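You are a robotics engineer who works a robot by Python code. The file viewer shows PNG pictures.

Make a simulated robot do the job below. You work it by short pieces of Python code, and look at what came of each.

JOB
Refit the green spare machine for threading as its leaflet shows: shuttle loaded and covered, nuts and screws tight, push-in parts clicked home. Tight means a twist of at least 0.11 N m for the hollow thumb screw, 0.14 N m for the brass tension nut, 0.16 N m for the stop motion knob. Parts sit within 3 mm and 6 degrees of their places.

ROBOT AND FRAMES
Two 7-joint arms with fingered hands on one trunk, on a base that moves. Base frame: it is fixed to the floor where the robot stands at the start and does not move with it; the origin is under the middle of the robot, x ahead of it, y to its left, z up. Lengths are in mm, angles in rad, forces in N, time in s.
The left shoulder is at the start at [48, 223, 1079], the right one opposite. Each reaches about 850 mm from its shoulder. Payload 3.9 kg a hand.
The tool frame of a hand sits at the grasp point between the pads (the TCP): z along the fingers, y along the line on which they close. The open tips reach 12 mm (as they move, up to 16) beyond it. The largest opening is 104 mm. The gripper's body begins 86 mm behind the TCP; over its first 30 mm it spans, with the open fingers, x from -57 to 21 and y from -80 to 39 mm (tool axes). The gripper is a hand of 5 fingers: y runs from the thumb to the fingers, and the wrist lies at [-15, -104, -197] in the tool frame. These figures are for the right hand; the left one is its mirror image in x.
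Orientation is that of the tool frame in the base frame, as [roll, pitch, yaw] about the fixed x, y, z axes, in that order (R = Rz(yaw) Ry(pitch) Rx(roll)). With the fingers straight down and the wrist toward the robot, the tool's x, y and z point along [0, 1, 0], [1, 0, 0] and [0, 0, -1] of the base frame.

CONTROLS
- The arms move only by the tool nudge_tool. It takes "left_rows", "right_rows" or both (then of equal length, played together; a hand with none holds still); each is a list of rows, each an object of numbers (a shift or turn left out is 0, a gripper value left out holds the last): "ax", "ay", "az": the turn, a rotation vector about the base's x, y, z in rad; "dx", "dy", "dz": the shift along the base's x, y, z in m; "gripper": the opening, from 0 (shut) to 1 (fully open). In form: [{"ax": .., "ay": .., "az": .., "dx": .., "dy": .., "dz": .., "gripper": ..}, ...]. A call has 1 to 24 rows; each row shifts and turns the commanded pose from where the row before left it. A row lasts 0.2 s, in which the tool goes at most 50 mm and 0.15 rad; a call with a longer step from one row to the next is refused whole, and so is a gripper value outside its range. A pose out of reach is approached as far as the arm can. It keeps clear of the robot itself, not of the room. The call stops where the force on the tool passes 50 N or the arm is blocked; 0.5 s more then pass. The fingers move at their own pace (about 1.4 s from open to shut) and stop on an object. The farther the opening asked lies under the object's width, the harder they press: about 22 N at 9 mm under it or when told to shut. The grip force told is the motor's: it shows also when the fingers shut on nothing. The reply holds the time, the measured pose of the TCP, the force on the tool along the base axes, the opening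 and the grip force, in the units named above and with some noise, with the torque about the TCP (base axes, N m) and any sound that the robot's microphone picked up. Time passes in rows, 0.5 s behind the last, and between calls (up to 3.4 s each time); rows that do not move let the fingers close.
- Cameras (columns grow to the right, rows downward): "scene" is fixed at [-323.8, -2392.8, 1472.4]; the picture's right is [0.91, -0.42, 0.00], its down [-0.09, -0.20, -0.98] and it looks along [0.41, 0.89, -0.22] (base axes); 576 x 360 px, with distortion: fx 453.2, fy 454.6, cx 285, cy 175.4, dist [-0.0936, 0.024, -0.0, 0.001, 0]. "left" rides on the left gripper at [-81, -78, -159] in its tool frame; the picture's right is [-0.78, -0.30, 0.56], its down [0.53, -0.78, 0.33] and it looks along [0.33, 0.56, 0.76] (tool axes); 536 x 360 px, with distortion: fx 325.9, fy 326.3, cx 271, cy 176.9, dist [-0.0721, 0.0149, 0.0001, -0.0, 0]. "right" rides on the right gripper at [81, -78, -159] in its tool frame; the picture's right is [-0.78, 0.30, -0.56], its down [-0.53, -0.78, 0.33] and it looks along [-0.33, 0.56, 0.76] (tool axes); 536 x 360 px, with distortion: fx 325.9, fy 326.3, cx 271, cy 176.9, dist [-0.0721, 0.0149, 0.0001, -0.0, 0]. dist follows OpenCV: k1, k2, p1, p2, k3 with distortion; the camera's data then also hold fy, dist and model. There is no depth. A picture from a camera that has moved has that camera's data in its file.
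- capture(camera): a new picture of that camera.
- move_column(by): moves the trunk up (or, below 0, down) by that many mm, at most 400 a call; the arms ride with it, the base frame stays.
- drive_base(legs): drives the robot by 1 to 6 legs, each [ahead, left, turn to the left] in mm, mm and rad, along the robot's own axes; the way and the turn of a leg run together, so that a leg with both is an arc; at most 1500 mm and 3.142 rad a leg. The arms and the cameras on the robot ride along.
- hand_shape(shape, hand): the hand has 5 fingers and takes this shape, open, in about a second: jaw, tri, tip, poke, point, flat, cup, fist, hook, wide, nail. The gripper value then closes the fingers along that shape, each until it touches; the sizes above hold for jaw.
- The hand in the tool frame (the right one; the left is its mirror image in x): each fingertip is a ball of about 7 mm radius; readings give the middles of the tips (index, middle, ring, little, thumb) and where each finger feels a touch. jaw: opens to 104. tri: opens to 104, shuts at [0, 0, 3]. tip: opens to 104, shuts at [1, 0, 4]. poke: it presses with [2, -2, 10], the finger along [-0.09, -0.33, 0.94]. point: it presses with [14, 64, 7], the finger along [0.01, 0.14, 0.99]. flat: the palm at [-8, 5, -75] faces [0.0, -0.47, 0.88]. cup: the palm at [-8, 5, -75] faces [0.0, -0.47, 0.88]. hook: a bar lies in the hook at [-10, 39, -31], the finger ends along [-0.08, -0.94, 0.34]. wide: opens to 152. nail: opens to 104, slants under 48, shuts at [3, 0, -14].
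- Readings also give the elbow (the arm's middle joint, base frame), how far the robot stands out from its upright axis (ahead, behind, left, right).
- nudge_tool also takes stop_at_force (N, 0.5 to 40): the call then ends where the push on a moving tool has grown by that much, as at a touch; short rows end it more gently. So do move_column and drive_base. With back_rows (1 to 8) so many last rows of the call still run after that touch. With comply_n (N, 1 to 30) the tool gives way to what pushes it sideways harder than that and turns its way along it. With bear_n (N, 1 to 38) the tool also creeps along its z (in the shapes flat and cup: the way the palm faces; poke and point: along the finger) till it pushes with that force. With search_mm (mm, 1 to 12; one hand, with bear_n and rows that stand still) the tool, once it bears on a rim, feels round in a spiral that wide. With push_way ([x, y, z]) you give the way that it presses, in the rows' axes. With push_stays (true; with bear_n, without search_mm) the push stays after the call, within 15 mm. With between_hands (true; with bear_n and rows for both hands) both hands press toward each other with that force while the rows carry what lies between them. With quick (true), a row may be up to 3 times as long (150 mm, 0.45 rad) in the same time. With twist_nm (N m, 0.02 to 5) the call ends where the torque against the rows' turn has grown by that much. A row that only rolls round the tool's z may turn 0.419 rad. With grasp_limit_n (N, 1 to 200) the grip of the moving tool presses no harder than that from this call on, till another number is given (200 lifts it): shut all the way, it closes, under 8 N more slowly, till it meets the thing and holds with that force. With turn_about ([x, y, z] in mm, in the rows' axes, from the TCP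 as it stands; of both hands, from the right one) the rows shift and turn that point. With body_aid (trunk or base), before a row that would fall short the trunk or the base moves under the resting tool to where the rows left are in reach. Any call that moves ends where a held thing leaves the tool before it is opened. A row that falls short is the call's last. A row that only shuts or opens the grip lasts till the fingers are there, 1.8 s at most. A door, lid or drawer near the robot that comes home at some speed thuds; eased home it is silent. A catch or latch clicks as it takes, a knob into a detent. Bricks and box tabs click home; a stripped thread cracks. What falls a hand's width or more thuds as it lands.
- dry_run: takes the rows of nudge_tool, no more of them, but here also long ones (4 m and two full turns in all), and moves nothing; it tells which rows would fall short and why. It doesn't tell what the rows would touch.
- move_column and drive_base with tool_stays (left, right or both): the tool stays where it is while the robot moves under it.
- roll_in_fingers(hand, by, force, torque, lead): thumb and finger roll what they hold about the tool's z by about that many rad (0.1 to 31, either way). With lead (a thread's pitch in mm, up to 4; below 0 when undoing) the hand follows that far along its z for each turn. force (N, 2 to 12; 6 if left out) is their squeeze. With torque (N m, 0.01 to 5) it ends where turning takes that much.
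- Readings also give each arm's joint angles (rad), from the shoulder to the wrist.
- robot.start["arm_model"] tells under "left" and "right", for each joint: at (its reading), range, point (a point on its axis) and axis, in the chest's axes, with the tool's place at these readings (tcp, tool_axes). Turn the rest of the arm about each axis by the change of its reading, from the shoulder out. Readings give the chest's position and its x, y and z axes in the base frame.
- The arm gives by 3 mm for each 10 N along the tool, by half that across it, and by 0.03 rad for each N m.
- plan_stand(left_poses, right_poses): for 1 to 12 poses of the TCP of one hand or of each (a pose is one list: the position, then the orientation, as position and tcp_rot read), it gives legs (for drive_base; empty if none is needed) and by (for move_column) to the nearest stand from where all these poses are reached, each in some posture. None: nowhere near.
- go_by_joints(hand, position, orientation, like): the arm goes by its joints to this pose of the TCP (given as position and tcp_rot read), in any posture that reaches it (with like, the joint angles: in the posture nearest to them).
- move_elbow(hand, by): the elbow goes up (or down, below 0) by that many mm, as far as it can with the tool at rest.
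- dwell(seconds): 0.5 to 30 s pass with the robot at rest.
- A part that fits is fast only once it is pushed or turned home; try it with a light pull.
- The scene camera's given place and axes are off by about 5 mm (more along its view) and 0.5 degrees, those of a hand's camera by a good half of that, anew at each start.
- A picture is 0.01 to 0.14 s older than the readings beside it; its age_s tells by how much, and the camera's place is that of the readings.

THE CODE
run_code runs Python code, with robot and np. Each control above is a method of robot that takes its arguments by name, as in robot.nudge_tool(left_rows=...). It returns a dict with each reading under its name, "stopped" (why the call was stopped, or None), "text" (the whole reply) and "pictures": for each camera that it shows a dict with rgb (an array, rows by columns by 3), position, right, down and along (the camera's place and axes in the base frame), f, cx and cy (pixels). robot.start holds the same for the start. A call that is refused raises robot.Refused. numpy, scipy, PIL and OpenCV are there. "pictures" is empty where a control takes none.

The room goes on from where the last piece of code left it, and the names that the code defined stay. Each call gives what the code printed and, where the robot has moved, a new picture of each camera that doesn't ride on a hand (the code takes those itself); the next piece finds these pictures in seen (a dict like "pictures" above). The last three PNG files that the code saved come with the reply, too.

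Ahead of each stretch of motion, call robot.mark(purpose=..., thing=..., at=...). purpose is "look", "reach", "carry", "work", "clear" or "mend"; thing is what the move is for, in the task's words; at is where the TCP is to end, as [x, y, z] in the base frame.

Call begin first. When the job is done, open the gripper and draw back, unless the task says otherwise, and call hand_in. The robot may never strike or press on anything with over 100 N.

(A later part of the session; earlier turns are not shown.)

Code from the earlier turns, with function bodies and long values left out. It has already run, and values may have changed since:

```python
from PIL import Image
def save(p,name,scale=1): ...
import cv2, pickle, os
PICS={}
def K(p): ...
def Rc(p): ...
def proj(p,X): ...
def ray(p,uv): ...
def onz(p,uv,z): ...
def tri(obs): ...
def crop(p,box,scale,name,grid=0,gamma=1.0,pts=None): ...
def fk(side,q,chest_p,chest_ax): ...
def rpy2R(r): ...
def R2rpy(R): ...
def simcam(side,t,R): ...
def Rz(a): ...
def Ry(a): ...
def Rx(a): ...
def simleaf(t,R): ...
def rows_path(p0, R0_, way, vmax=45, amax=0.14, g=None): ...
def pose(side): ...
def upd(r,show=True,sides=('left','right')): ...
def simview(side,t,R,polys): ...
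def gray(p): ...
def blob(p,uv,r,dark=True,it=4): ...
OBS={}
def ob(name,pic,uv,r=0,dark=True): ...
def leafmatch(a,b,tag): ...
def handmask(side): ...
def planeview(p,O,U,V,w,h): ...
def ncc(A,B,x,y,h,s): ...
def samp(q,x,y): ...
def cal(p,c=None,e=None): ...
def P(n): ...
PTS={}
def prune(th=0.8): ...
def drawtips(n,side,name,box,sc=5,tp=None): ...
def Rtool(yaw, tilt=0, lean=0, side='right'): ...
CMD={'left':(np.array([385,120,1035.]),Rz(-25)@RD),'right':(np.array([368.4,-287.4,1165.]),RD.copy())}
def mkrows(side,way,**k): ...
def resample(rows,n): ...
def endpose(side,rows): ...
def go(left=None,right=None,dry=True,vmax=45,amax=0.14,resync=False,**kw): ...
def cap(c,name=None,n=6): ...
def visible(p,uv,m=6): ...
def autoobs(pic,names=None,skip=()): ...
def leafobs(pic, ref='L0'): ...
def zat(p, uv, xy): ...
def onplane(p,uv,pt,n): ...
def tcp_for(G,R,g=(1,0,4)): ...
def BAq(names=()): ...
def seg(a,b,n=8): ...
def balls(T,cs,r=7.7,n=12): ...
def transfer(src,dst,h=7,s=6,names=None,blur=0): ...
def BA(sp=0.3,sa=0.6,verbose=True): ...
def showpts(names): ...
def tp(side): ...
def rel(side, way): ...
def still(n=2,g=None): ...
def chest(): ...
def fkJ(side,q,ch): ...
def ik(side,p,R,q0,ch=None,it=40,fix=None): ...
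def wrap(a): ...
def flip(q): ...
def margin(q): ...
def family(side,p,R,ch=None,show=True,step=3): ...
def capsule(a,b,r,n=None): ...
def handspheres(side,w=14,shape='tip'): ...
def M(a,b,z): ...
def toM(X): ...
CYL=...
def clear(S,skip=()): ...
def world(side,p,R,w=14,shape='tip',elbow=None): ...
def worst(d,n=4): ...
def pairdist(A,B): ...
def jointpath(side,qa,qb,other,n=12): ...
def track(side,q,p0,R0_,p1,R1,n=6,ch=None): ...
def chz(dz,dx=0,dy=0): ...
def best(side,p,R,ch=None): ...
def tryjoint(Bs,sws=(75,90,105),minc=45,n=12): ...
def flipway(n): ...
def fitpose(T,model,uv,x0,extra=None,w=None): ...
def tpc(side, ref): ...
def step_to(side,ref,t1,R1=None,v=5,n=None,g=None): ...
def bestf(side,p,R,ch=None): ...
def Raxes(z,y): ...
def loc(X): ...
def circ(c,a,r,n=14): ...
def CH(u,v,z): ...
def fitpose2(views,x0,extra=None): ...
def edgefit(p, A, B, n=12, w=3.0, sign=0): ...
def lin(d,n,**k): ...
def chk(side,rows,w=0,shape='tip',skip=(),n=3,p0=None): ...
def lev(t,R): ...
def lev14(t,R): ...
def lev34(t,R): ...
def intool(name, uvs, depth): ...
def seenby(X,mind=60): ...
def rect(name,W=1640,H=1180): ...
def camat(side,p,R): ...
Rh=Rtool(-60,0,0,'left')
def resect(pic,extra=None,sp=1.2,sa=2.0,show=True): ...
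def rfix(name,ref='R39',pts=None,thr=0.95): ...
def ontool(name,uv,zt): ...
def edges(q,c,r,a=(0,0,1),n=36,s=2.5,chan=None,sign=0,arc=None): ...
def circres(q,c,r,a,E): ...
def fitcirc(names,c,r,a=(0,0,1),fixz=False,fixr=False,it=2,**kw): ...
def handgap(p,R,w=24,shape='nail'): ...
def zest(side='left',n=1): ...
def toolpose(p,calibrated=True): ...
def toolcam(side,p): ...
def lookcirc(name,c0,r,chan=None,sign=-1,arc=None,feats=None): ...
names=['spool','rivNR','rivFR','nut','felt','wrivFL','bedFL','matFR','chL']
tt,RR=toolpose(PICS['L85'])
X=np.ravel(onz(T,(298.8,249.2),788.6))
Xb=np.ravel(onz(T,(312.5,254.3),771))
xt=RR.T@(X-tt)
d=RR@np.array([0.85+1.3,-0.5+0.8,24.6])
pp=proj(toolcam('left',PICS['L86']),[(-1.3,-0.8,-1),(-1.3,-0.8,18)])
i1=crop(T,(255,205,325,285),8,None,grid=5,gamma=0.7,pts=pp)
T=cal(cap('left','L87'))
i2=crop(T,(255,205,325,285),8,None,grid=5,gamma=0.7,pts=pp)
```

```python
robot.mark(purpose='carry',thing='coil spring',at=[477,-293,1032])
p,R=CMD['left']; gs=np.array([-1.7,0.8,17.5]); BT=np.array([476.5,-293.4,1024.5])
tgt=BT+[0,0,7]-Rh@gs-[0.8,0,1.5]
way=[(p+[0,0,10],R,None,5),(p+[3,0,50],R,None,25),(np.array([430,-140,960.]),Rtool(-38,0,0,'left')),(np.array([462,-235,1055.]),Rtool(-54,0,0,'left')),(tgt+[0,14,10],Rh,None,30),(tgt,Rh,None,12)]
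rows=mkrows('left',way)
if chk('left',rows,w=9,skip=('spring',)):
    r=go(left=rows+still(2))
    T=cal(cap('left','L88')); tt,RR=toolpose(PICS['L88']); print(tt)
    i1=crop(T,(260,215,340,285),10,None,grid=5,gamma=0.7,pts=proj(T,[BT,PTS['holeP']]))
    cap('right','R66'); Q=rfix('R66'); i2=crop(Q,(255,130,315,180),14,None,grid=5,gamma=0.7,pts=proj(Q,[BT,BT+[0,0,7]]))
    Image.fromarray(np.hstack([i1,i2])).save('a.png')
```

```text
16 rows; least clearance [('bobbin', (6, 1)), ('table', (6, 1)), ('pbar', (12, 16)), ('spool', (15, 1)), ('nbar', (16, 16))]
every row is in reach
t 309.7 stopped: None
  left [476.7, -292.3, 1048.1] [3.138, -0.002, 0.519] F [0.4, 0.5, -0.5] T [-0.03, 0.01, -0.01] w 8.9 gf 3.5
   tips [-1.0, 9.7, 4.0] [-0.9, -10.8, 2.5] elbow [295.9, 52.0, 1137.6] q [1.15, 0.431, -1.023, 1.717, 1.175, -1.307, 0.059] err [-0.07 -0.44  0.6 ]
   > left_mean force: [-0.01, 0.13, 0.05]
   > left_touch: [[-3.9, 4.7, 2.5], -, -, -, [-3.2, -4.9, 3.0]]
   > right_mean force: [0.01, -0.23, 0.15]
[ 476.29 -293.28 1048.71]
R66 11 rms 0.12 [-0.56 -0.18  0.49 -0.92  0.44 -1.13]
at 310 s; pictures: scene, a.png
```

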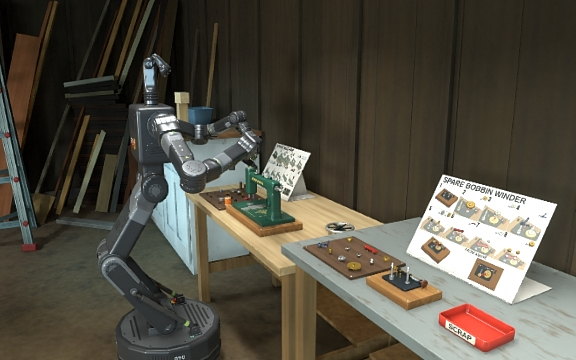

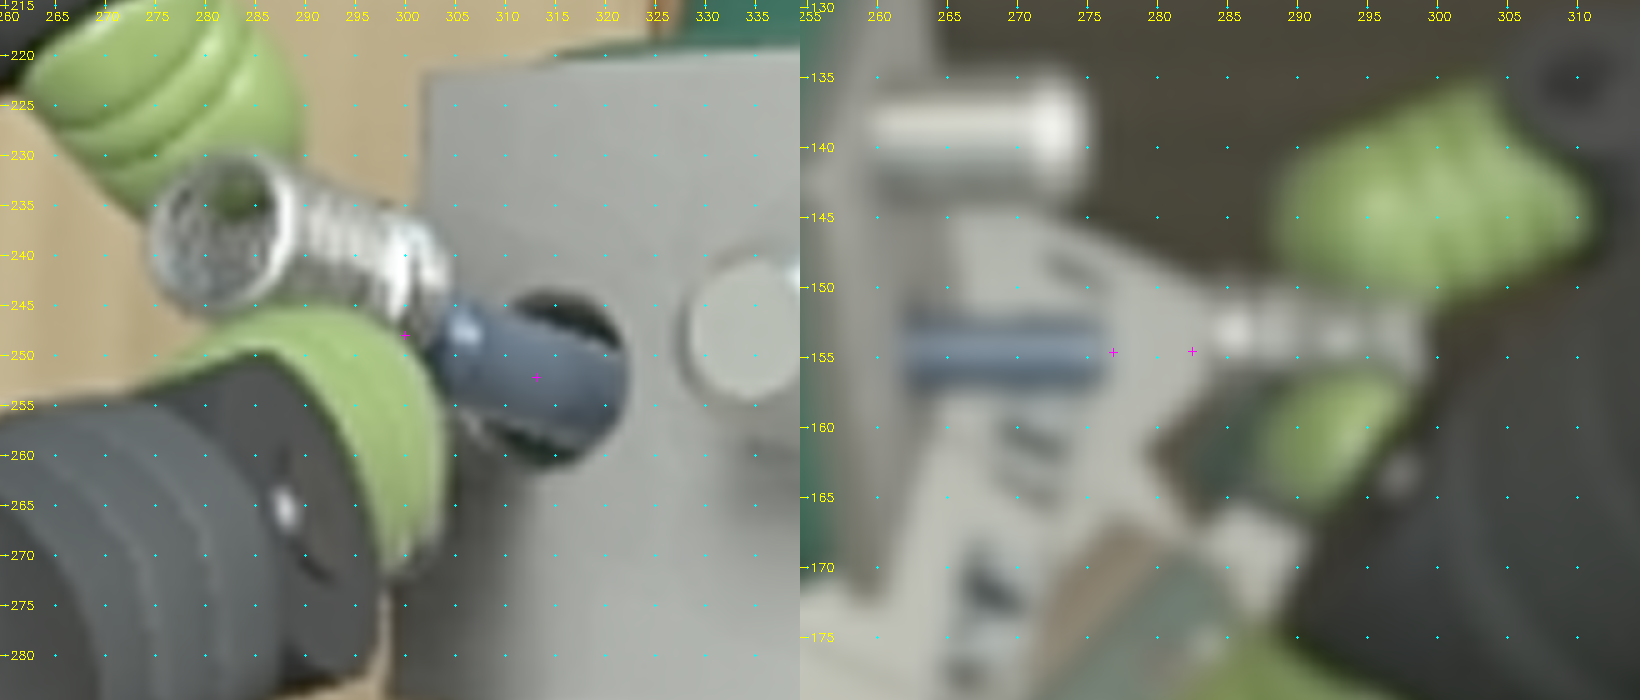

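```python
T=P('L88')
ob('holeP','L88',(313.6,252.2)); 
nb=fitcirc(['L88'],[453.5,-294.6,1025.5],4.2,fixz=True,s=3,it=2)
print('visible marks',{n:proj(T,PTS[n])[0].round(1).tolist() for n in('studtop','oilB','pinB','gFL','dF','dL')})
ob('studtop','L88',proj(T,PTS['studtop'])[0]); OBS['studtop'].pop('L88')
autoB=lambda n,k,r: ob(n,k,blob(PICS[k],proj(P(k),PTS[n])[0],r*1.4),r)
print(autoB('oilB','L88',3.4)-proj(T,PTS['oilB'])[0],autoB('pinB','L88',3.2)-proj(T,PTS['pinB'])[0])
T=resect('L88')
st,e1=tri([(T,(281.7,238)),(Q,(298.6,154))])[:2]; sb,e2=tri([(T,(297.7,243)),(Q,(283.6,153.4))])[:2]; bt_,e3=tri([(T,(302.2,248.4)),(Q,(276,154.7))])[:2]
print('spring top',st,e1,'bottom',sb,e2,'bar top',bt_,e3,'tcp',toolpose(PICS['L88'])[0])
pts=np.vstack([circ(st,(0,0,1),4.9),circ(sb,(0,0,1),4.9),circ(bt_,(0,0,1),2.4,8),circ(PTS['holeP'],(0,0,1),6)])
i1=crop(T,(265,222,335,272),14,None,grid=5,gamma=0.7,pts=proj(T,pts)); i2=crop(Q,(255,130,305,180),14,None,grid=5,gamma=1,pts=proj(Q,[st,sb,bt_]))
Image.fromarray(np.hstack([i1,i2])).save('a.png')
```

```text
circle [ 452.57 -294.48 1025.5     3.93] rms px 0.15 {'L88': 35}
visible marks {'studtop': [321.9, 144.8], 'oilB': [340.7, 84.9], 'pinB': [337.5, 8.4], 'gFL': [464.2, 190.7], 'dF': [434.4, 147.6], 'dL': [398.0, 180.3]}
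[0.6  0.43] [0.85 0.6 ]
L88 3 rms 0.06 [-0.37 -0.05 -0.63  0.21 -0.65 -1.48]
spring top [ 474.18 -294.97 1051.47] [0.46, 0.46] bottom [ 473.72 -295.08 1033.31] [0.06, 0.06] bar top [ 476.35 -293.47 1023.24] [0.21, 0.21] tcp [ 476.29 -293.11 1049.45]
at 310 s; pictures: a.png
```

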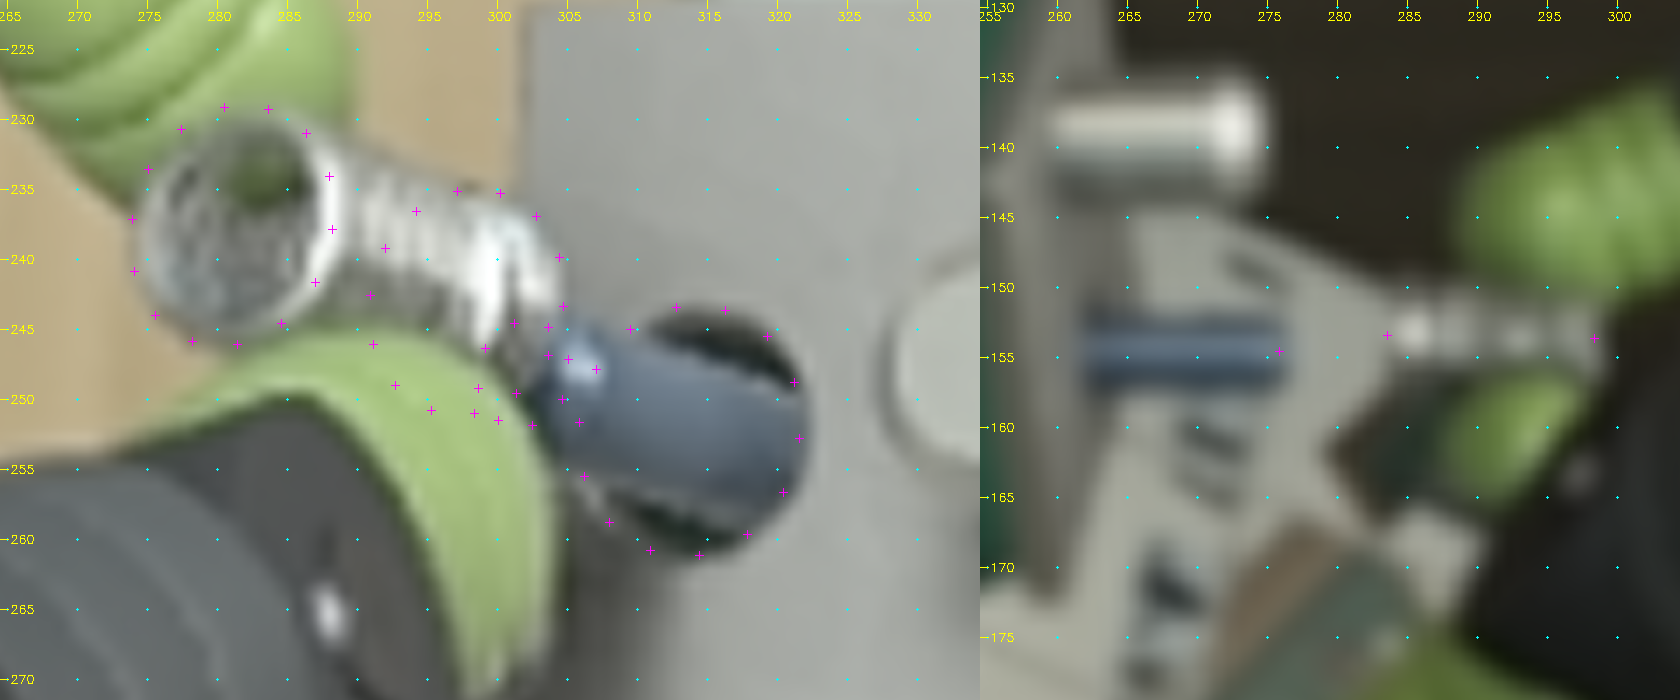

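```python
cap('left','L89',n=2)
m=ncc(gray(PICS['L88']).astype(np.float32),gray(PICS['L89']).astype(np.float32),283,237,7,6); print(m)
if m and m[2]>0.8:
    dt=ontool('L89',(m[0],m[1]),-2)-ontool('L89',(283,237),-2); print('creep',dt)
    d=np.array([2.6,1.6,0])-CMD['left'][1]@dt
    r=go(left=lin(d+[0,0,-6.5],2)+lin([0,0,-12],6),stop_at_force=2.2)
T=cal(cap('left','L90',n=2)); i1=crop(T,(260,215,340,285),10,None,grid=5,gamma=0.7)
cap('right','R67',n=3); Q=rfix('R67'); i2=crop(Q,(255,130,315,180),14,None,grid=5,gamma=0.8)
Image.fromarray(np.hstack([i1,i2])).save('a.png')
```

```text
(np.float32(283.00656), np.float32(236.98973), 0.999866247177124)
creep [-0.01  0.    0.  ]
t 311.7 stopped: None
  left [479.1, -291.3, 1029.0] [3.138, -0.002, 0.519] F [-0.6, -0.2, 0.5] T [-0.02, 0.01, 0.02] w 9.1 gf 2.5
   tips [-1.0, 9.7, 4.0] [0.1, -11.3, 3.3] elbow [287.0, 53.5, 1124.9] q [1.119, 0.433, -1.035, 1.702, 1.155, -1.276, 0.037] err [-0.28 -1.05 -0.  ]
   > left_touch: [[-1.9, 5.3, 3.8], -, -, -, [-1.9, -4.7, 3.0]]
R67 11 rms 0.12 [-0.63 -0.23  0.46 -1.08  0.39 -1.05]
at 312 s; pictures: scene, a.png
```

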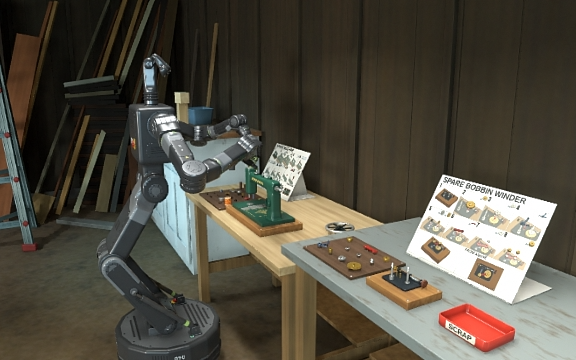

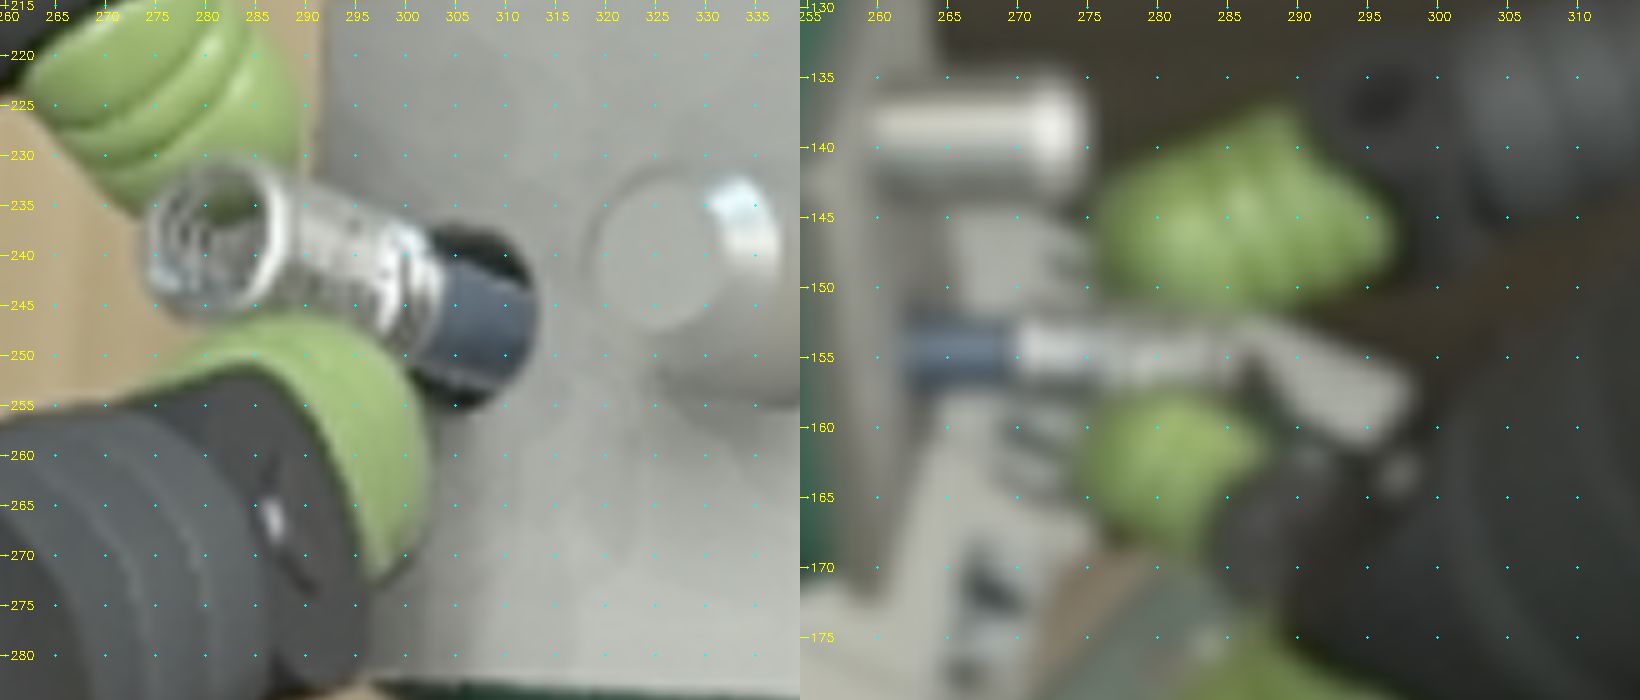

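```python
r=go(left=lin([-0.2,0,-9.5],4),stop_at_force=2.5)
robot.mark(purpose='clear',thing='coil spring',at=[479,-290,1050])
r=go(left=still(1,0.22)+lin([0,0,30],1)+still(1),grasp_limit_n=200)
CYL.pop('spring')
T=cal(cap('left','L91')); i1=crop(T,(280,225,340,275),12,None,grid=5,gamma=0.7)
cap('right','R68'); Q=rfix('R68'); i2=crop(Q,(250,130,300,180),12,None,grid=5,gamma=0.8)
Image.fromarray(np.hstack([i1,i2])).save('a.png')
X=np.ravel(onz(P('R39'),(202.5,43.8),786)); print(X); sb_=seenby(X); print(sb_[:14])
ims=[]
for k,_,_ in sb_[:8]:
    q=P(k); u,v=proj(q,X)[0].astype(int); h=int(30*326/((X-q['position'])@q['along']))
    im=cv2.resize(crop(q,(u-h,v-h,u+h,v+h),200/h,None,gamma=0.6,grid=10),(400,400)); cv2.putText(im,k,(300,380),0,1,(255,255,255),2); ims.append(im)
Image.fromarray(np.vstack([np.hstack(ims[:4]),np.hstack(ims[4:8])])).save('b.png')
```

```text
t 312.8 stopped: None
  left [480.0, -290.7, 1020.8] [3.138, -0.002, 0.519] F [0.8, 0.1, 0.3] T [-0.01, -0.02, 0.01] w 9.1 gf 2.8
   tips [-1.0, 9.7, 4.0] [0.1, -11.3, 3.3] elbow [284.7, 54.2, 1122.3] q [1.103, 0.436, -1.04, 1.7, 1.143, -1.262, 0.03] err [ 0.82 -0.45  1.3 ]
   > left_touch: [[-2.3, 5.0, 3.6], -, -, -, [-2.1, -5.2, 2.8]]
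t 314.9 stopped: None
  left [479.8, -290.9, 1050.9] [3.138, -0.002, 0.519] F [-0.3, 0.5, 0.0] T [0.02, -0.01, -0.01] w 23.4 gf 0.0
   tips [0.1, 19.4, 3.8] [-0.2, -19.3, 3.0] elbow [292.8, 54.2, 1138.6] q [1.154, 0.428, -1.016, 1.707, 1.18, -1.314, 0.049] err [ 0.62 -0.65  1.4 ]
R68 11 rms 0.26 [-0.53 -0.12 -0.19 -0.82  0.44 -0.71]
[438.45 143.65 786.  ]
[('R13', 343, [342, 62]), ('R12', 371, [323, 78]), ('L3', 413, [349, 263]), ('L4', 413, [348, 263]), ('L5', 413, [348, 262]), ('L6', 413, [348, 262]), ('L7', 414, [347, 264]), ('R20', 582, [326, 18]), ('R42', 769, [202, 43]), ('R45', 769, [202, 43]), ('R46', 769, [202, 44]), ('R47', 769, [202, 44]), ('R48', 769, [202, 44]), ('R49', 769, [202, 43])]
at 315 s; pictures: scene, a.png, b.png
```

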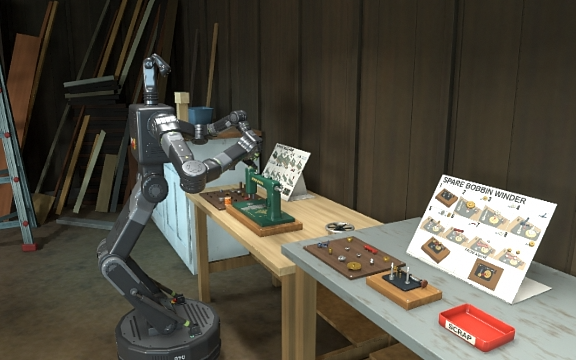

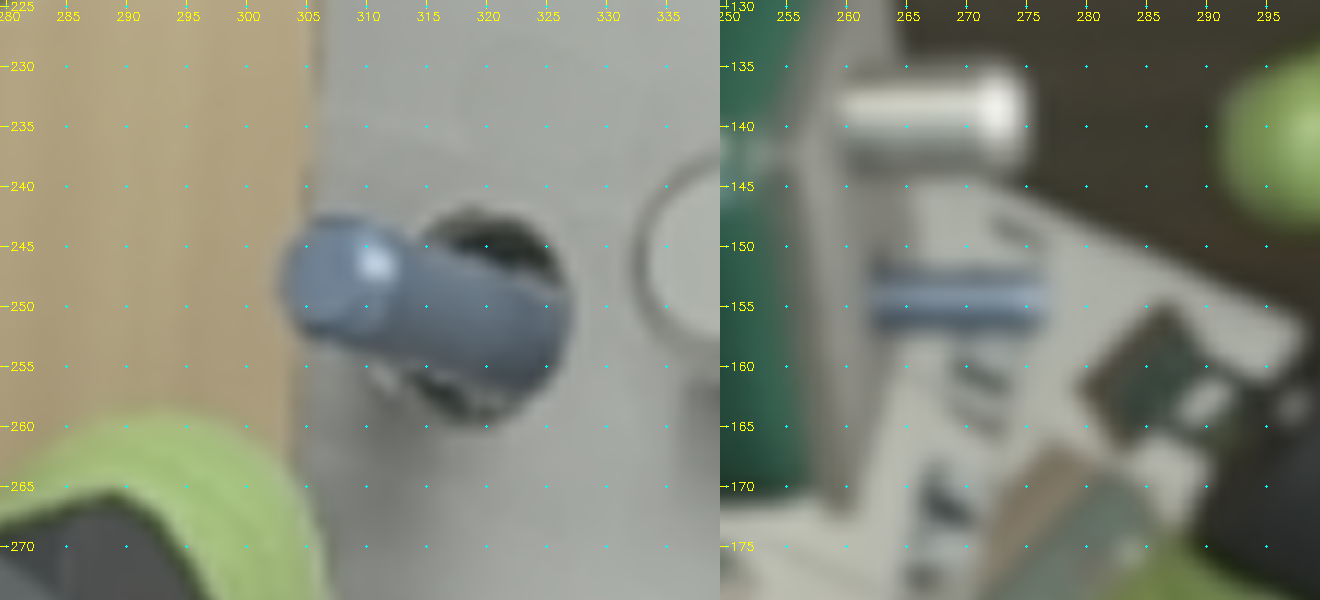

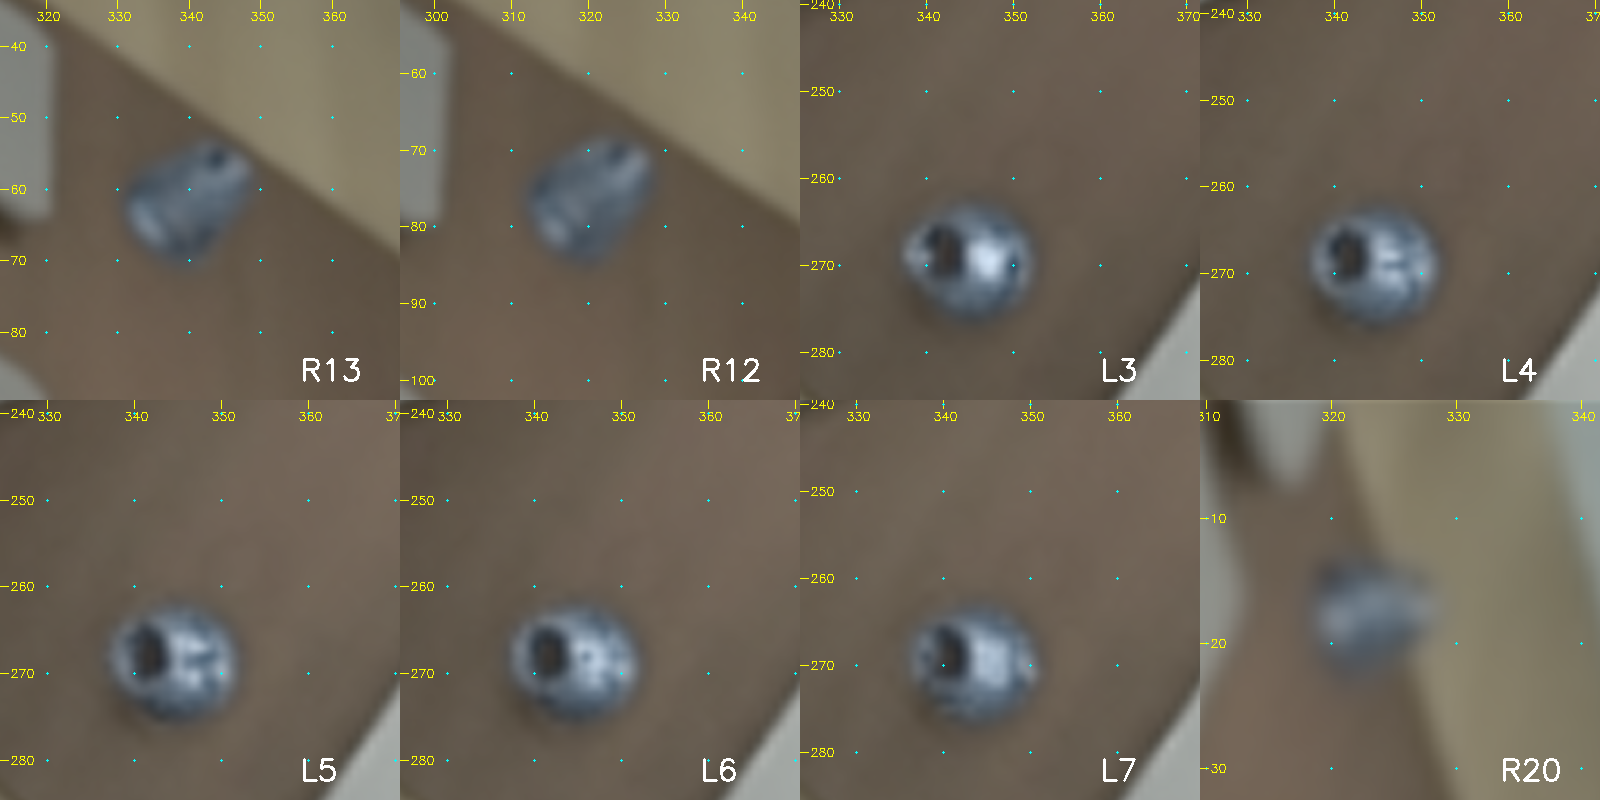

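```python
X,e=tri([(P('L7'),(340.2,268.3)),(P('L3'),(341.3,268.3)),(P('L6'),(341.3,268)),(P('R13'),(344.7,56.5)),(P('R12'),(324.5,70.8))])[:2]; print(X,e); BE=X
print(onz(P('L7'),(344.2,270),771),onz(P('L3'),(345.5,269.8),771))
crop(P('L7'),(230,130,480,360),4,'a.png',grid=20,gamma=0.7)
crop(P('R12'),(300,40,480,200),5,'b.png',grid=20,gamma=0.7)
```

```text
[441.27 154.96 786.89] [1.14, 1.0, 0.25, 0.4, 1.61]
[[442.57 155.28 771.  ]] [[442.74 155.83 771.  ]]
at 315 s; pictures: a.png, b.png
```

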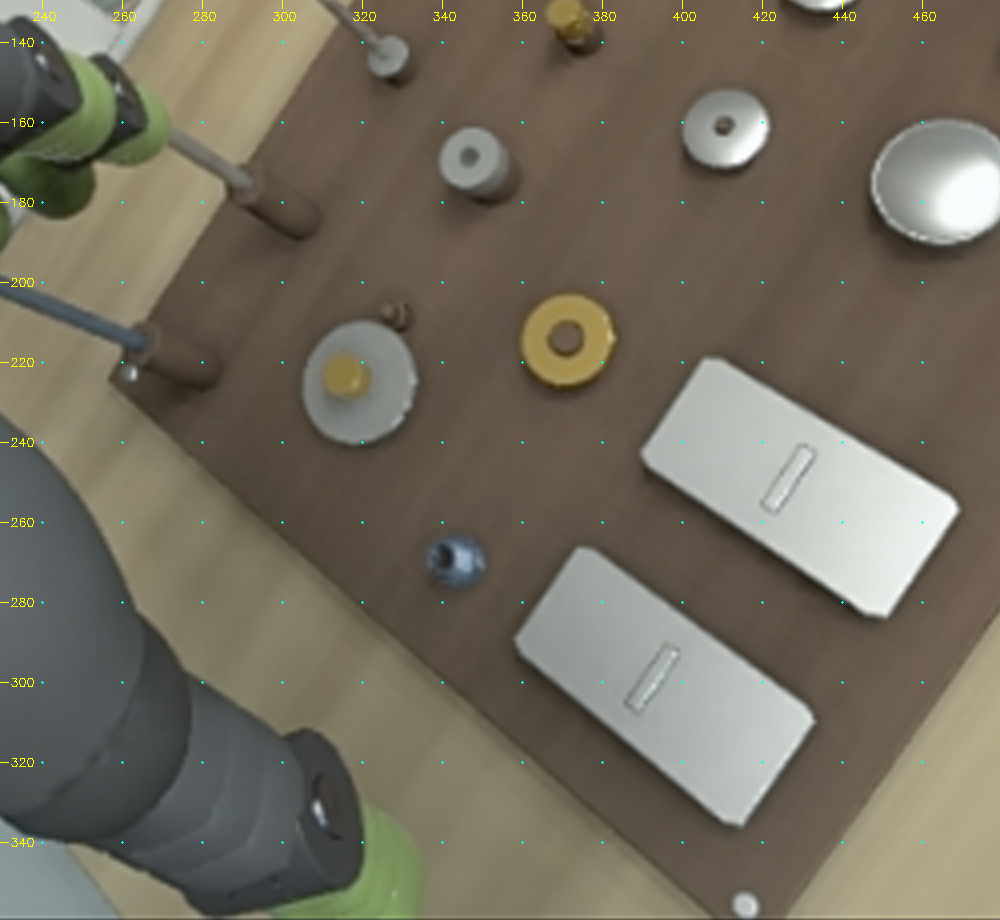

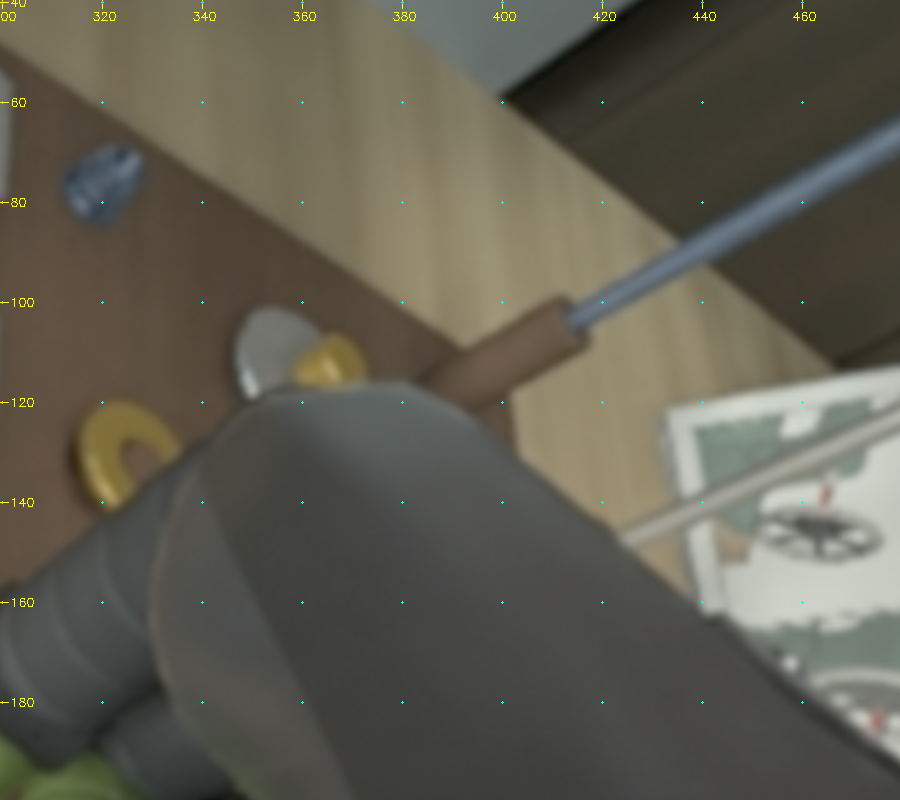

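```python
CK=tri([(P('L7'),(315,223)),(P('R12'),(368.5,111)),(P('R39'),(208,73.8))]); print('cover knob',CK)
cv=fitcirc(['L7','L3'],np.r_[CK[0][:2],777],20,s=3,it=3); WS=fitcirc(['L7','L3','R3','L46','R39'],[452.5,74.4,782],15,s=3,it=3,chan=(1,0,-1),sign=-1)
CYL['cover']=(cv[0],cv[1],cv[3],780); CYL['coverknob']=(cv[0],cv[1],8,CK[0][2]); CYL['washer']=(WS[0],WS[1],WS[3],784); CYL['bee']=(442.5,155.5,8,786); CYL['hold1']=(571.5,96,8,817); CYL['hold2']=(571,165.5,8,817); CYL['stand']=(390,154,4,779);CYL['stand2']=(391,135,4,779)
for yaw in(-60,-45,-35,-20):
    R=Rtool(yaw,0,1.8,'left'); p=np.array([442.5,155.5,765.]); print(yaw,worst(clear(world('left',p,R,27,'nail'),('bee','table')),3),best('left',p,R)[:2])
robot.mark(purpose='reach',thing='beehive spring',at=[443,156,765])
rows=mkrows('left',[(np.array([470,-225,1052.]),Rtool(-55,0,1,'left'))])
r=go(left=rows)
r=upd(robot.hand_shape(shape='nail',hand='left'),sides=('left',))
Rd=Rtool(-45,0,1.8,'left')
way=[(np.array([446,110,870.]),Rd,0.26),(np.array([443,156,795.]),Rd,0.26,28)]
rows=mkrows('left',way)
if chk('left',rows,w=27,shape='nail'):
    r=go(left=rows+still(2))
    T=cal(cap('left','L92')); tt,RR=toolpose(PICS['L92']); print(tt)
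    crop(T,(240,190,340,290),9,'a.png',grid=5,gamma=0.7,pts=proj(T,[[442.5,155.5,786],[442.5,155.5,771]]))
    crop(T,(150,0,536,360),2.4,'b.png',grid=20,gamma=0.7)
```

```text
cover knob (array([507.68, 129.86, 791.46]), [0.88, 1.8, 1.57])
circle [512.29 130.3  771.34  22.44] rms px 0.17 {'L7': 36, 'L3': 36}
circle [453.71  74.57 781.02  15.05] rms px 0.40 {'L7': 36, 'L3': 36, 'R3': 23, 'L46': 21, 'R39': 32}
-60 [('cover', 16), ('coverknob', 18), ('washer', 18)] (75, 0.84)
-45 [('cover', 14), ('stand', 22), ('coverknob', 23)] (75, 1.03)
-35 [('cover', 10), ('stand', 15), ('coverknob', 18)] (75, 1.14)
-20 [('stand', 4), ('cover', 6), ('coverknob', 11)] (60, 1.2)
t 315.8 stopped: None
  left [469.6, -224.8, 1052.4] [3.118, -0.002, 0.611] F [-0.2, -0.3, 0.2] T [0.0, 0.02, -0.01] w 23.5 gf 0.0
   tips [0.1, 19.4, 3.8] [-0.2, -19.3, 3.0] elbow [259.3, 110.8, 1138.3] q [1.107, 0.625, -0.967, 1.85, 1.21, -1.293, 0.093] err [-0.4  0.2  0.4]
t 316.7 stopped: None
  left [469.6, -224.5, 1052.3] [3.12, 0.0, 0.612] F [0.7, -0.4, 0.2] T [0.0, 0.04, 0.04] w 91.6 gf 0.0
13 rows; least clearance [('bee', (18, 13)), ('table', (29, 13)), ('cover', (33, 13)), ('coverknob', (35, 13)), ('stand', (37, 13))]
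every row is in reach
t 320.7 stopped: None
  left [441.8, 153.4, 797.5] [3.107, 0.0, 0.779] F [-0.2, -0.6, -0.8] T [0.0, -0.01, -0.01] w 26.9 gf 0.0
   tips [-2.0, 21.1, -13.3] [-2.4, -21.4, -14.9] elbow [95.4, 216.3, 1109.7] q [0.438, 1.072, -0.73, 1.178, 1.906, -0.826, -1.211] err [-1.2 -2.6  2.5]
   > left_mean force: [-0.1, 0.01, -0.17]
   > right_mean force: [0.03, -0.17, -0.23]
[442.14 153.29 798.82]
at 321 s; pictures: scene, a.png, b.png
```

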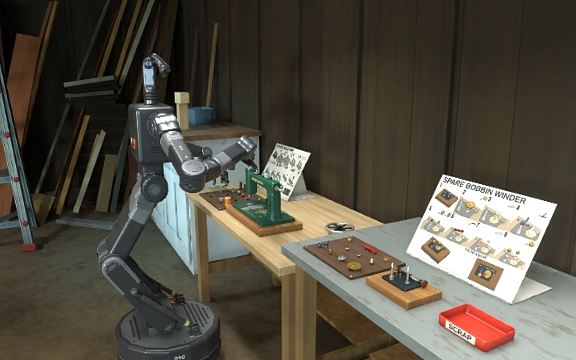

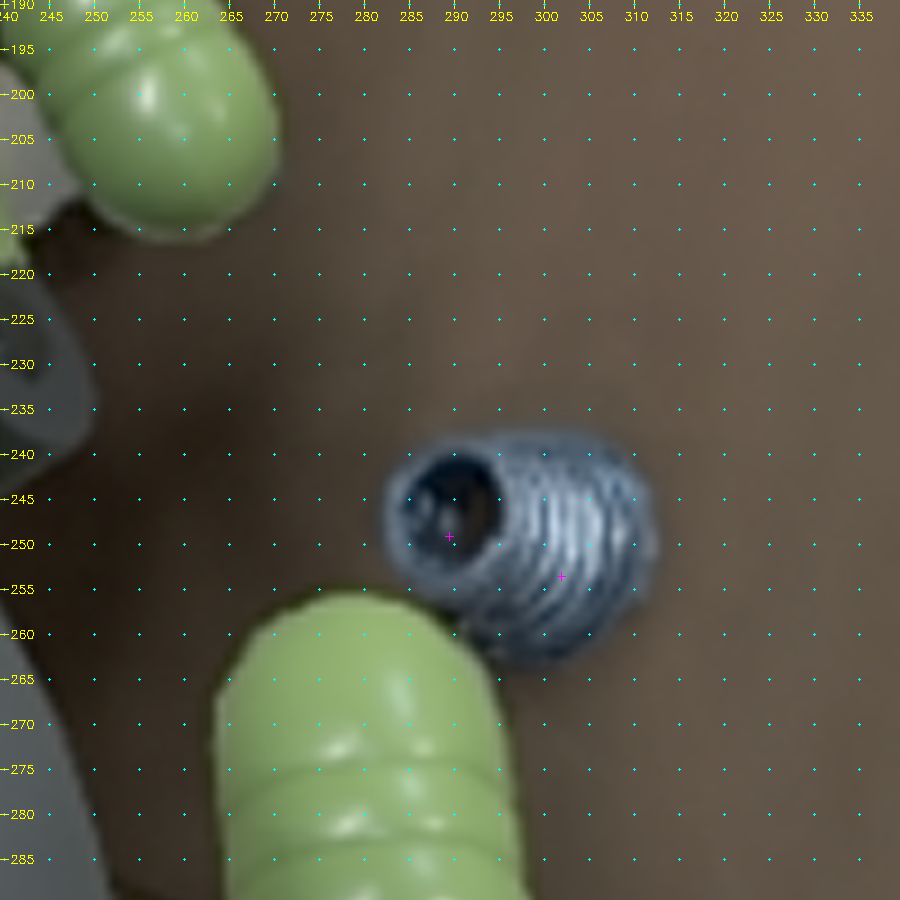

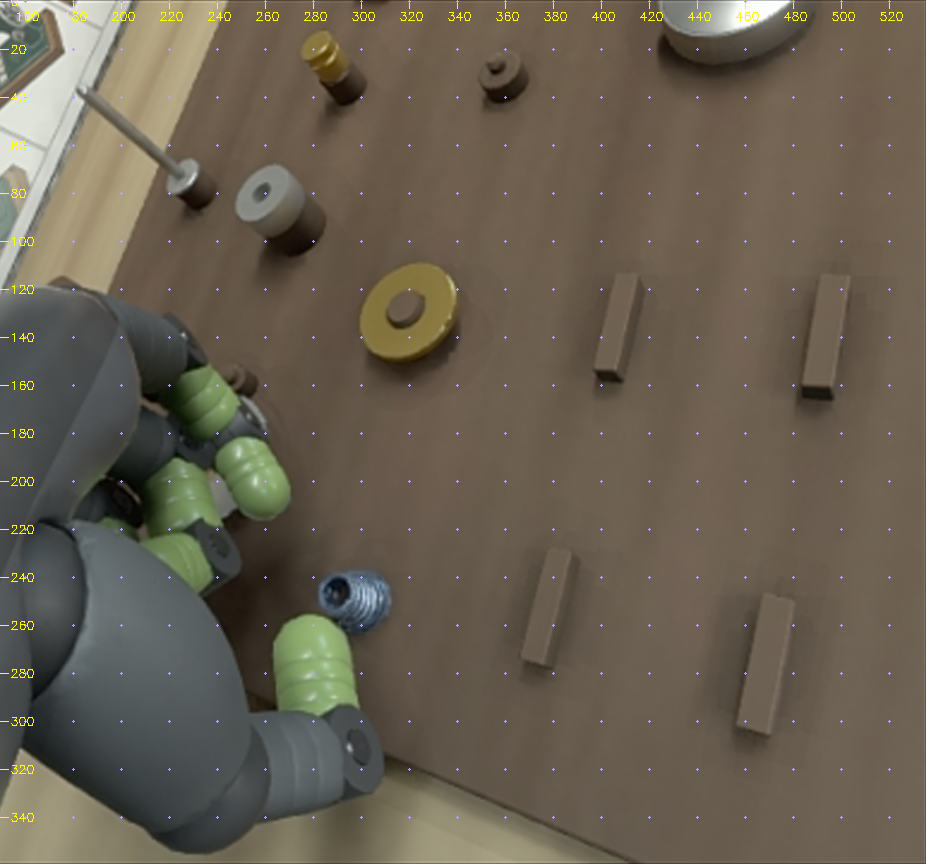

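```python
ob('pintop','L92',(183.3,36.7)); ob('tscrew','L92',(258.5,79.3)); ob('disc2','L92',(356,26.5)); T=resect('L92'); tt,RR=toolpose(PICS['L92']); print(tt)
Xb=np.ravel(onz(T,(301.3,250.4),771)); Xt=np.ravel(onz(T,(289.8,246.4),785.5)); xt=RR.T@(Xb-tt); print(Xb,Xt,xt)
d=RR@np.array([xt[0]+2.0,xt[1]+0.3,0]); dz=tt[2]-768.5
r=go(left=lin(d+[0,0,-dz/2],2)+lin([0,0,-dz/2],2))
r=go(left=lin([0,0,-8],8),stop_at_force=2.0)
T=cal(cap('left','L93')); pp=proj(toolcam('left',PICS['L93']),[(-2,-0.3,-6),(-2,-0.3,-20.5)])
crop(T,(235,190,315,280),9,'a.png',grid=5,gamma=0.7,pts=pp); print(toolpose(PICS['L93'])[0])
```

```text
L92 3 rms 0.45 [ 0.93  0.35  0.88 -0.46  1.86  0.4 ]
[441.68 153.09 797.3 ]
[442.21 153.57 771.  ] [441.76 153.73 785.5 ] [ 0.77 -0.84 26.29]
t 321.9 stopped: None
  left [444.3, 156.8, 766.5] [3.107, 0.0, 0.779] F [-0.3, -0.3, -0.2] T [-0.01, -0.03, 0.01] w 26.9 gf 0.1
   tips [-2.0, 21.1, -13.3] [-2.4, -21.4, -14.9] elbow [106.8, 200.8, 1087.8] q [0.44, 0.993, -0.719, 1.061, 1.911, -0.834, -1.302] err [-0.29 -1.53  0.33]
t 323.7 stopped: stopped in row 6 (left hand): the force on the tool changed by as much as was asked; the commanded pose now lies on the row's line, as far along as the tool got
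  left [443.9, 156.8, 765.7] [3.107, 0.0, 0.779] F [-0.2, -0.1, 0.5] T [-0.05, 0.01, -0.02] w 26.9 gf 0.1
   tips [-2.0, 21.1, -13.3] [-1.6, -21.5, -15.8] elbow [107.0, 199.2, 1088.7] q [0.459, 0.997, -0.757, 1.049, 1.941, -0.822, -1.318] err [0. 0. 0.]
   > stopped in row 6 (left hand): the force on the tool changed by as much as was asked; the commanded pose now lies on the row's line, as far along as the tool got
[444.5  154.91 764.57]
at 324 s; pictures: scene, a.png
```

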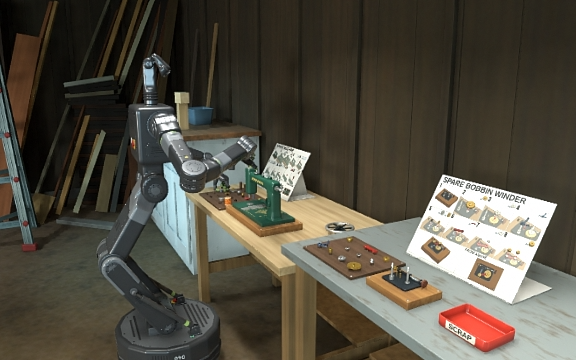

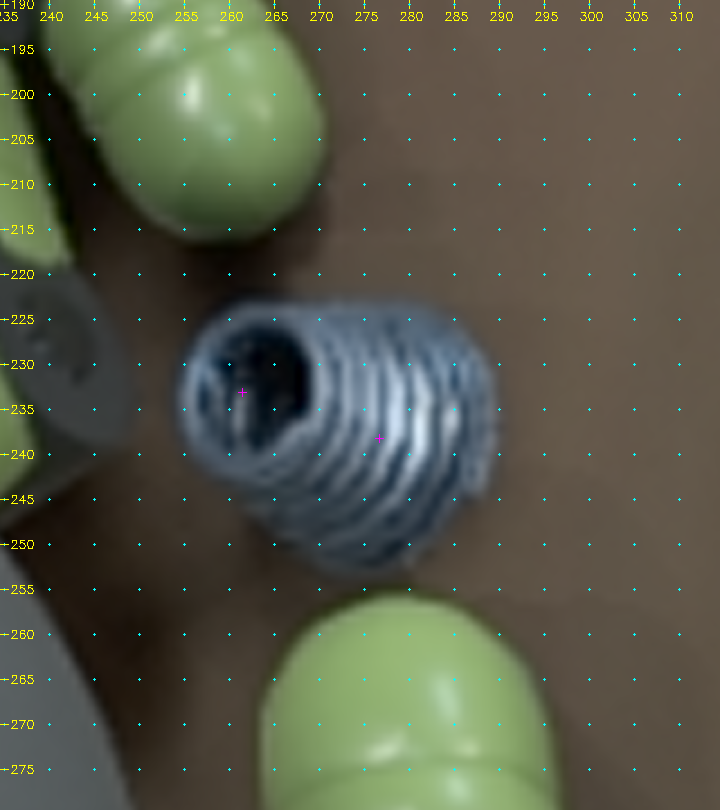

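```python
r=go(left=still(3,0.04),grasp_limit_n=5,bear_n=3)
T=cal(cap('left','L94',n=3)); i1=crop(T,(235,190,315,280),8,None,grid=5,gamma=0.7,pts=pp)
robot.mark(purpose='carry',thing='beehive spring',at=[471,-363,990])
r=go(left=lin([0,0,24],3)+still(1))
T=cal(cap('left','L95')); i2=crop(T,(235,190,315,280),8,None,grid=5,gamma=0.7,pts=pp)
Image.fromarray(np.hstack([i1,i2])).save('a.png')
```

```text
t 325.5 stopped: None
  left [444.9, 158.0, 762.2] [3.107, -0.001, 0.779] F [-0.1, 1.0, 4.0] T [0.01, -0.04, -0.01] w 13.5 gf 5.1
   tips [-2.6, 12.4, -13.6] [-1.4, -13.5, -16.0] elbow [107.9, 201.0, 1090.0] q [0.459, 0.993, -0.756, 1.044, 1.941, -0.822, -1.323] err [0. 0. 0.]
   > left_mean force: [-1.02, 0.43, 3.76]
   > left_touch: [[-1.8, 8.7, -7.4], -, -, -, [-0.9, -8.6, -9.2]]
   > right_mean force: [-0.07, -0.02, -0.15]
t 326.6 stopped: None
  left [443.3, 156.6, 785.1] [3.109, 0.001, 0.78] F [-0.7, -0.8, -0.1] T [0.01, -0.03, 0.03] w 12.8 gf 5.0
   tips [-2.6, 12.4, -13.6] [-1.4, -13.5, -16.0] elbow [100.7, 208.7, 1101.6] q [0.456, 1.047, -0.754, 1.129, 1.925, -0.824, -1.25] err [-1.6 -1.4 -1.1]
   > left_touch: [[-2.3, 8.7, -8.2], -, -, -, [-2.4, -8.2, -8.8]]
at 327 s; pictures: scene, a.png
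```

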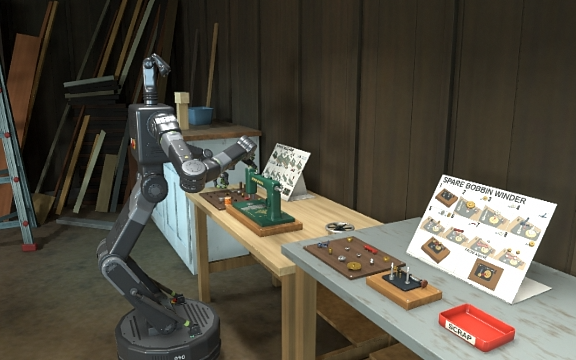

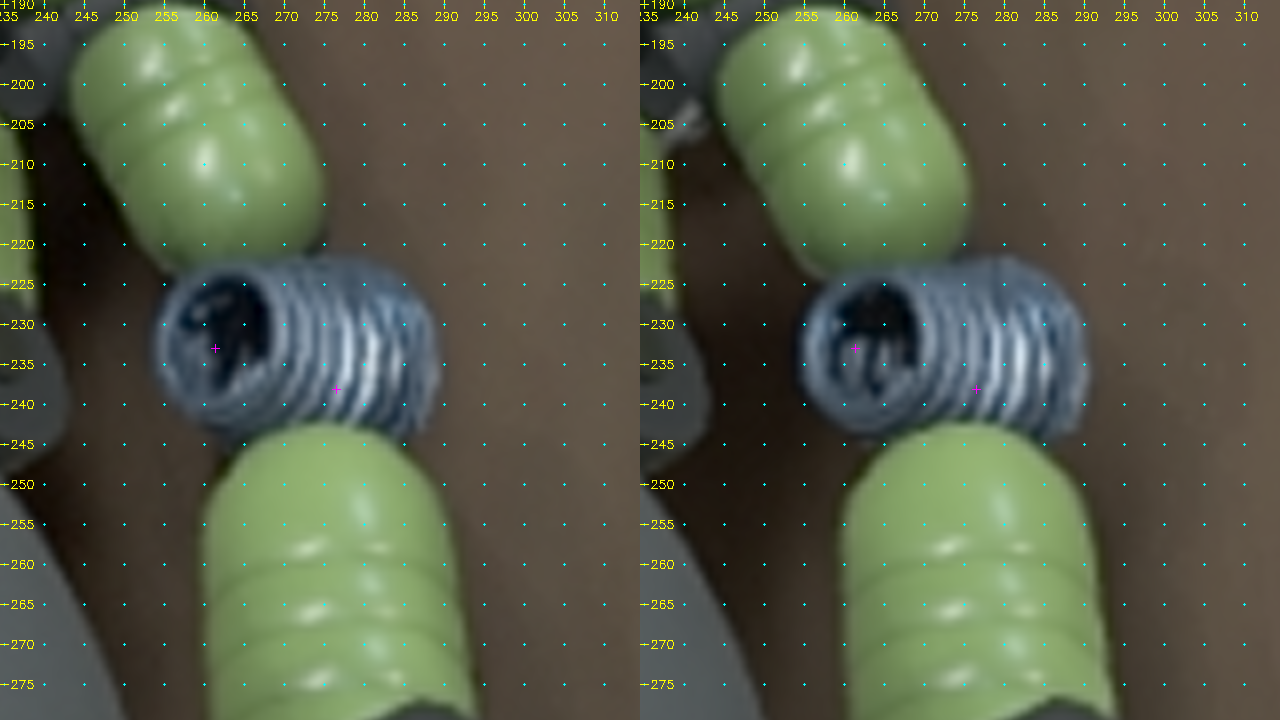

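```python
CYL.pop('bee'); Rd=Rtool(-35,0,1.8,'left')
tgt=np.array([469.1,-362.3,1021.5])-(pose('left')[0]-CMD['left'][0])*0.5
way=[(np.array([444,110,860.]),Rtool(-44,0,1.8,'left')),(np.array([450,-215,1035.]),Rtool(-37,0,1.8,'left')),(np.array([458,-300,1048.]),Rd),(tgt+[-2,8,10],Rd,None,30),(tgt,Rd,None,14)]
rows=mkrows('left',way)
def lfix(name,marks=('oilB','pinB'),gold=True):
    T=P(name)
    for n in marks:
        uv=proj(T,PTS[n])[0]; d=(PTS[n]-T['position'])@T['along']
        if visible(T,uv,9): rr=max(2.5,3.0*326/d); ob(n,name,blob(PICS[name],uv,rr*1.5),rr)
    if gold:
        g0=gray(PICS['L77']).astype(np.float32); g1=gray(PICS[name]).astype(np.float32)
        for n in('gFL','gFR','dF','dL','dR','dC'):
            u,v=OBS[n]['L77']; x,y=int(round(u)),int(round(v)); pu=proj(T,PTS[n])[0]; X_,Y_=int(round(pu[0])),int(round(pu[1]))
            if not(14<X_<521 and 14<Y_<345) or not visible(T,pu,10): continue
            c=cv2.matchTemplate(g1[Y_-12:Y_+13,X_-12:X_+13],g0[y-6:y+7,x-6:x+7],cv2.TM_CCOEFF_NORMED); _,mx,_,(i,j)=cv2.minMaxLoc(c)
            if mx<0.85 or i in(0,12) or j in(0,12): continue
            di=(c[j,i-1]-c[j,i+1])/(2*(c[j,i-1]-2*c[j,i]+c[j,i+1])); dj=(c[j-1,i]-c[j+1,i])/(2*(c[j-1,i]-2*c[j,i]+c[j+1,i]))
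            OBS[n][name]=(X_-6+i+di+u-x,Y_-6+j+dj+v-y)
    return resect(name)
if chk('left',rows,w=13,shape='nail'):
    r=go(left=rows+still(2))
    cap('left','L96'); T=lfix('L96'); tt,RR=toolpose(PICS['L96']); print(tt,'stud in tool',RR.T@(PTS['studtop']-tt))
    i1=crop(T,(245,210,325,275),10,None,grid=5,gamma=0.7,pts=proj(T,[PTS['studtop'],PTS['studB']+[0,0,6]]))
    cap('right','R69'); Q=rfix('R69'); i2=crop(Q,(250,160,300,210),13,None,grid=5,gamma=0.8,pts=proj(Q,[PTS['studtop'],PTS['studtop']+[0,0,8]]))
    Image.fromarray(np.hstack([i1,i2])).save('a.png')
    t9=toolpose(PICS['L79']); lfix('L79'); t9,R9_=toolpose(PICS['L79']); print('L79 stud in tool',R9_.T@(PTS['studtop']-t9),'hole',ontool('L79',(273.9,238.4),-10.9))
```

```text
16 rows; least clearance [('stud', (8, 16)), ('nbar', (26, 14)), ('head', (28, 16)), ('pbar', (30, 12)), ('arm', (41, 16))]
every row is in reach
t 328.4 stopped: stopped in row 7 (left hand): the held thing left the tool; the commanded pose is now the measured one
  left [444.6, -7.0, 922.0] [3.108, -0.003, 0.852] F [0.0, 0.8, -1.1] T [-0.02, 0.0, -0.05] w 5.7 gf 4.9
   tips [-4.6, 8.2, -13.9] [-3.2, -9.7, -15.8] elbow [112.4, 225.7, 1143.9] q [0.66, 1.162, -0.881, 1.855, 1.319, -0.824, -0.178] err [0. 0. 0.]
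   > heard: thud
   > stopped in row 7 (left hand): the held thing left the tool; the commanded pose is now the measured one
Traceback (most recent call last):
  File "code186", line 19, in lfix
    return resect(name)
  File "code134", line 5, in resect
    s=least_squares(f,np.zeros(6),loss='soft_l1',f_scale=2); PERR[pic]=s.x
  File "code134", line 4, in <lambda>
    f=lambda e: np.r_[((proj(cal(p,None,e),X)-uv)/0.25).ravel(),e/W]
                        ~~~~^^^^^^^^^^^^^^^^^
  File "code2", line 20, in proj
    X=np.atleast_2d(np.array(X,float)); c=(X-p['position'])@Rc(p).T
                                           ~^~~~~~~~~~~~~~
ValueError: operands could not be broadcast together with shapes (1,0) (3,)
at 328 s; pictures: scene
```

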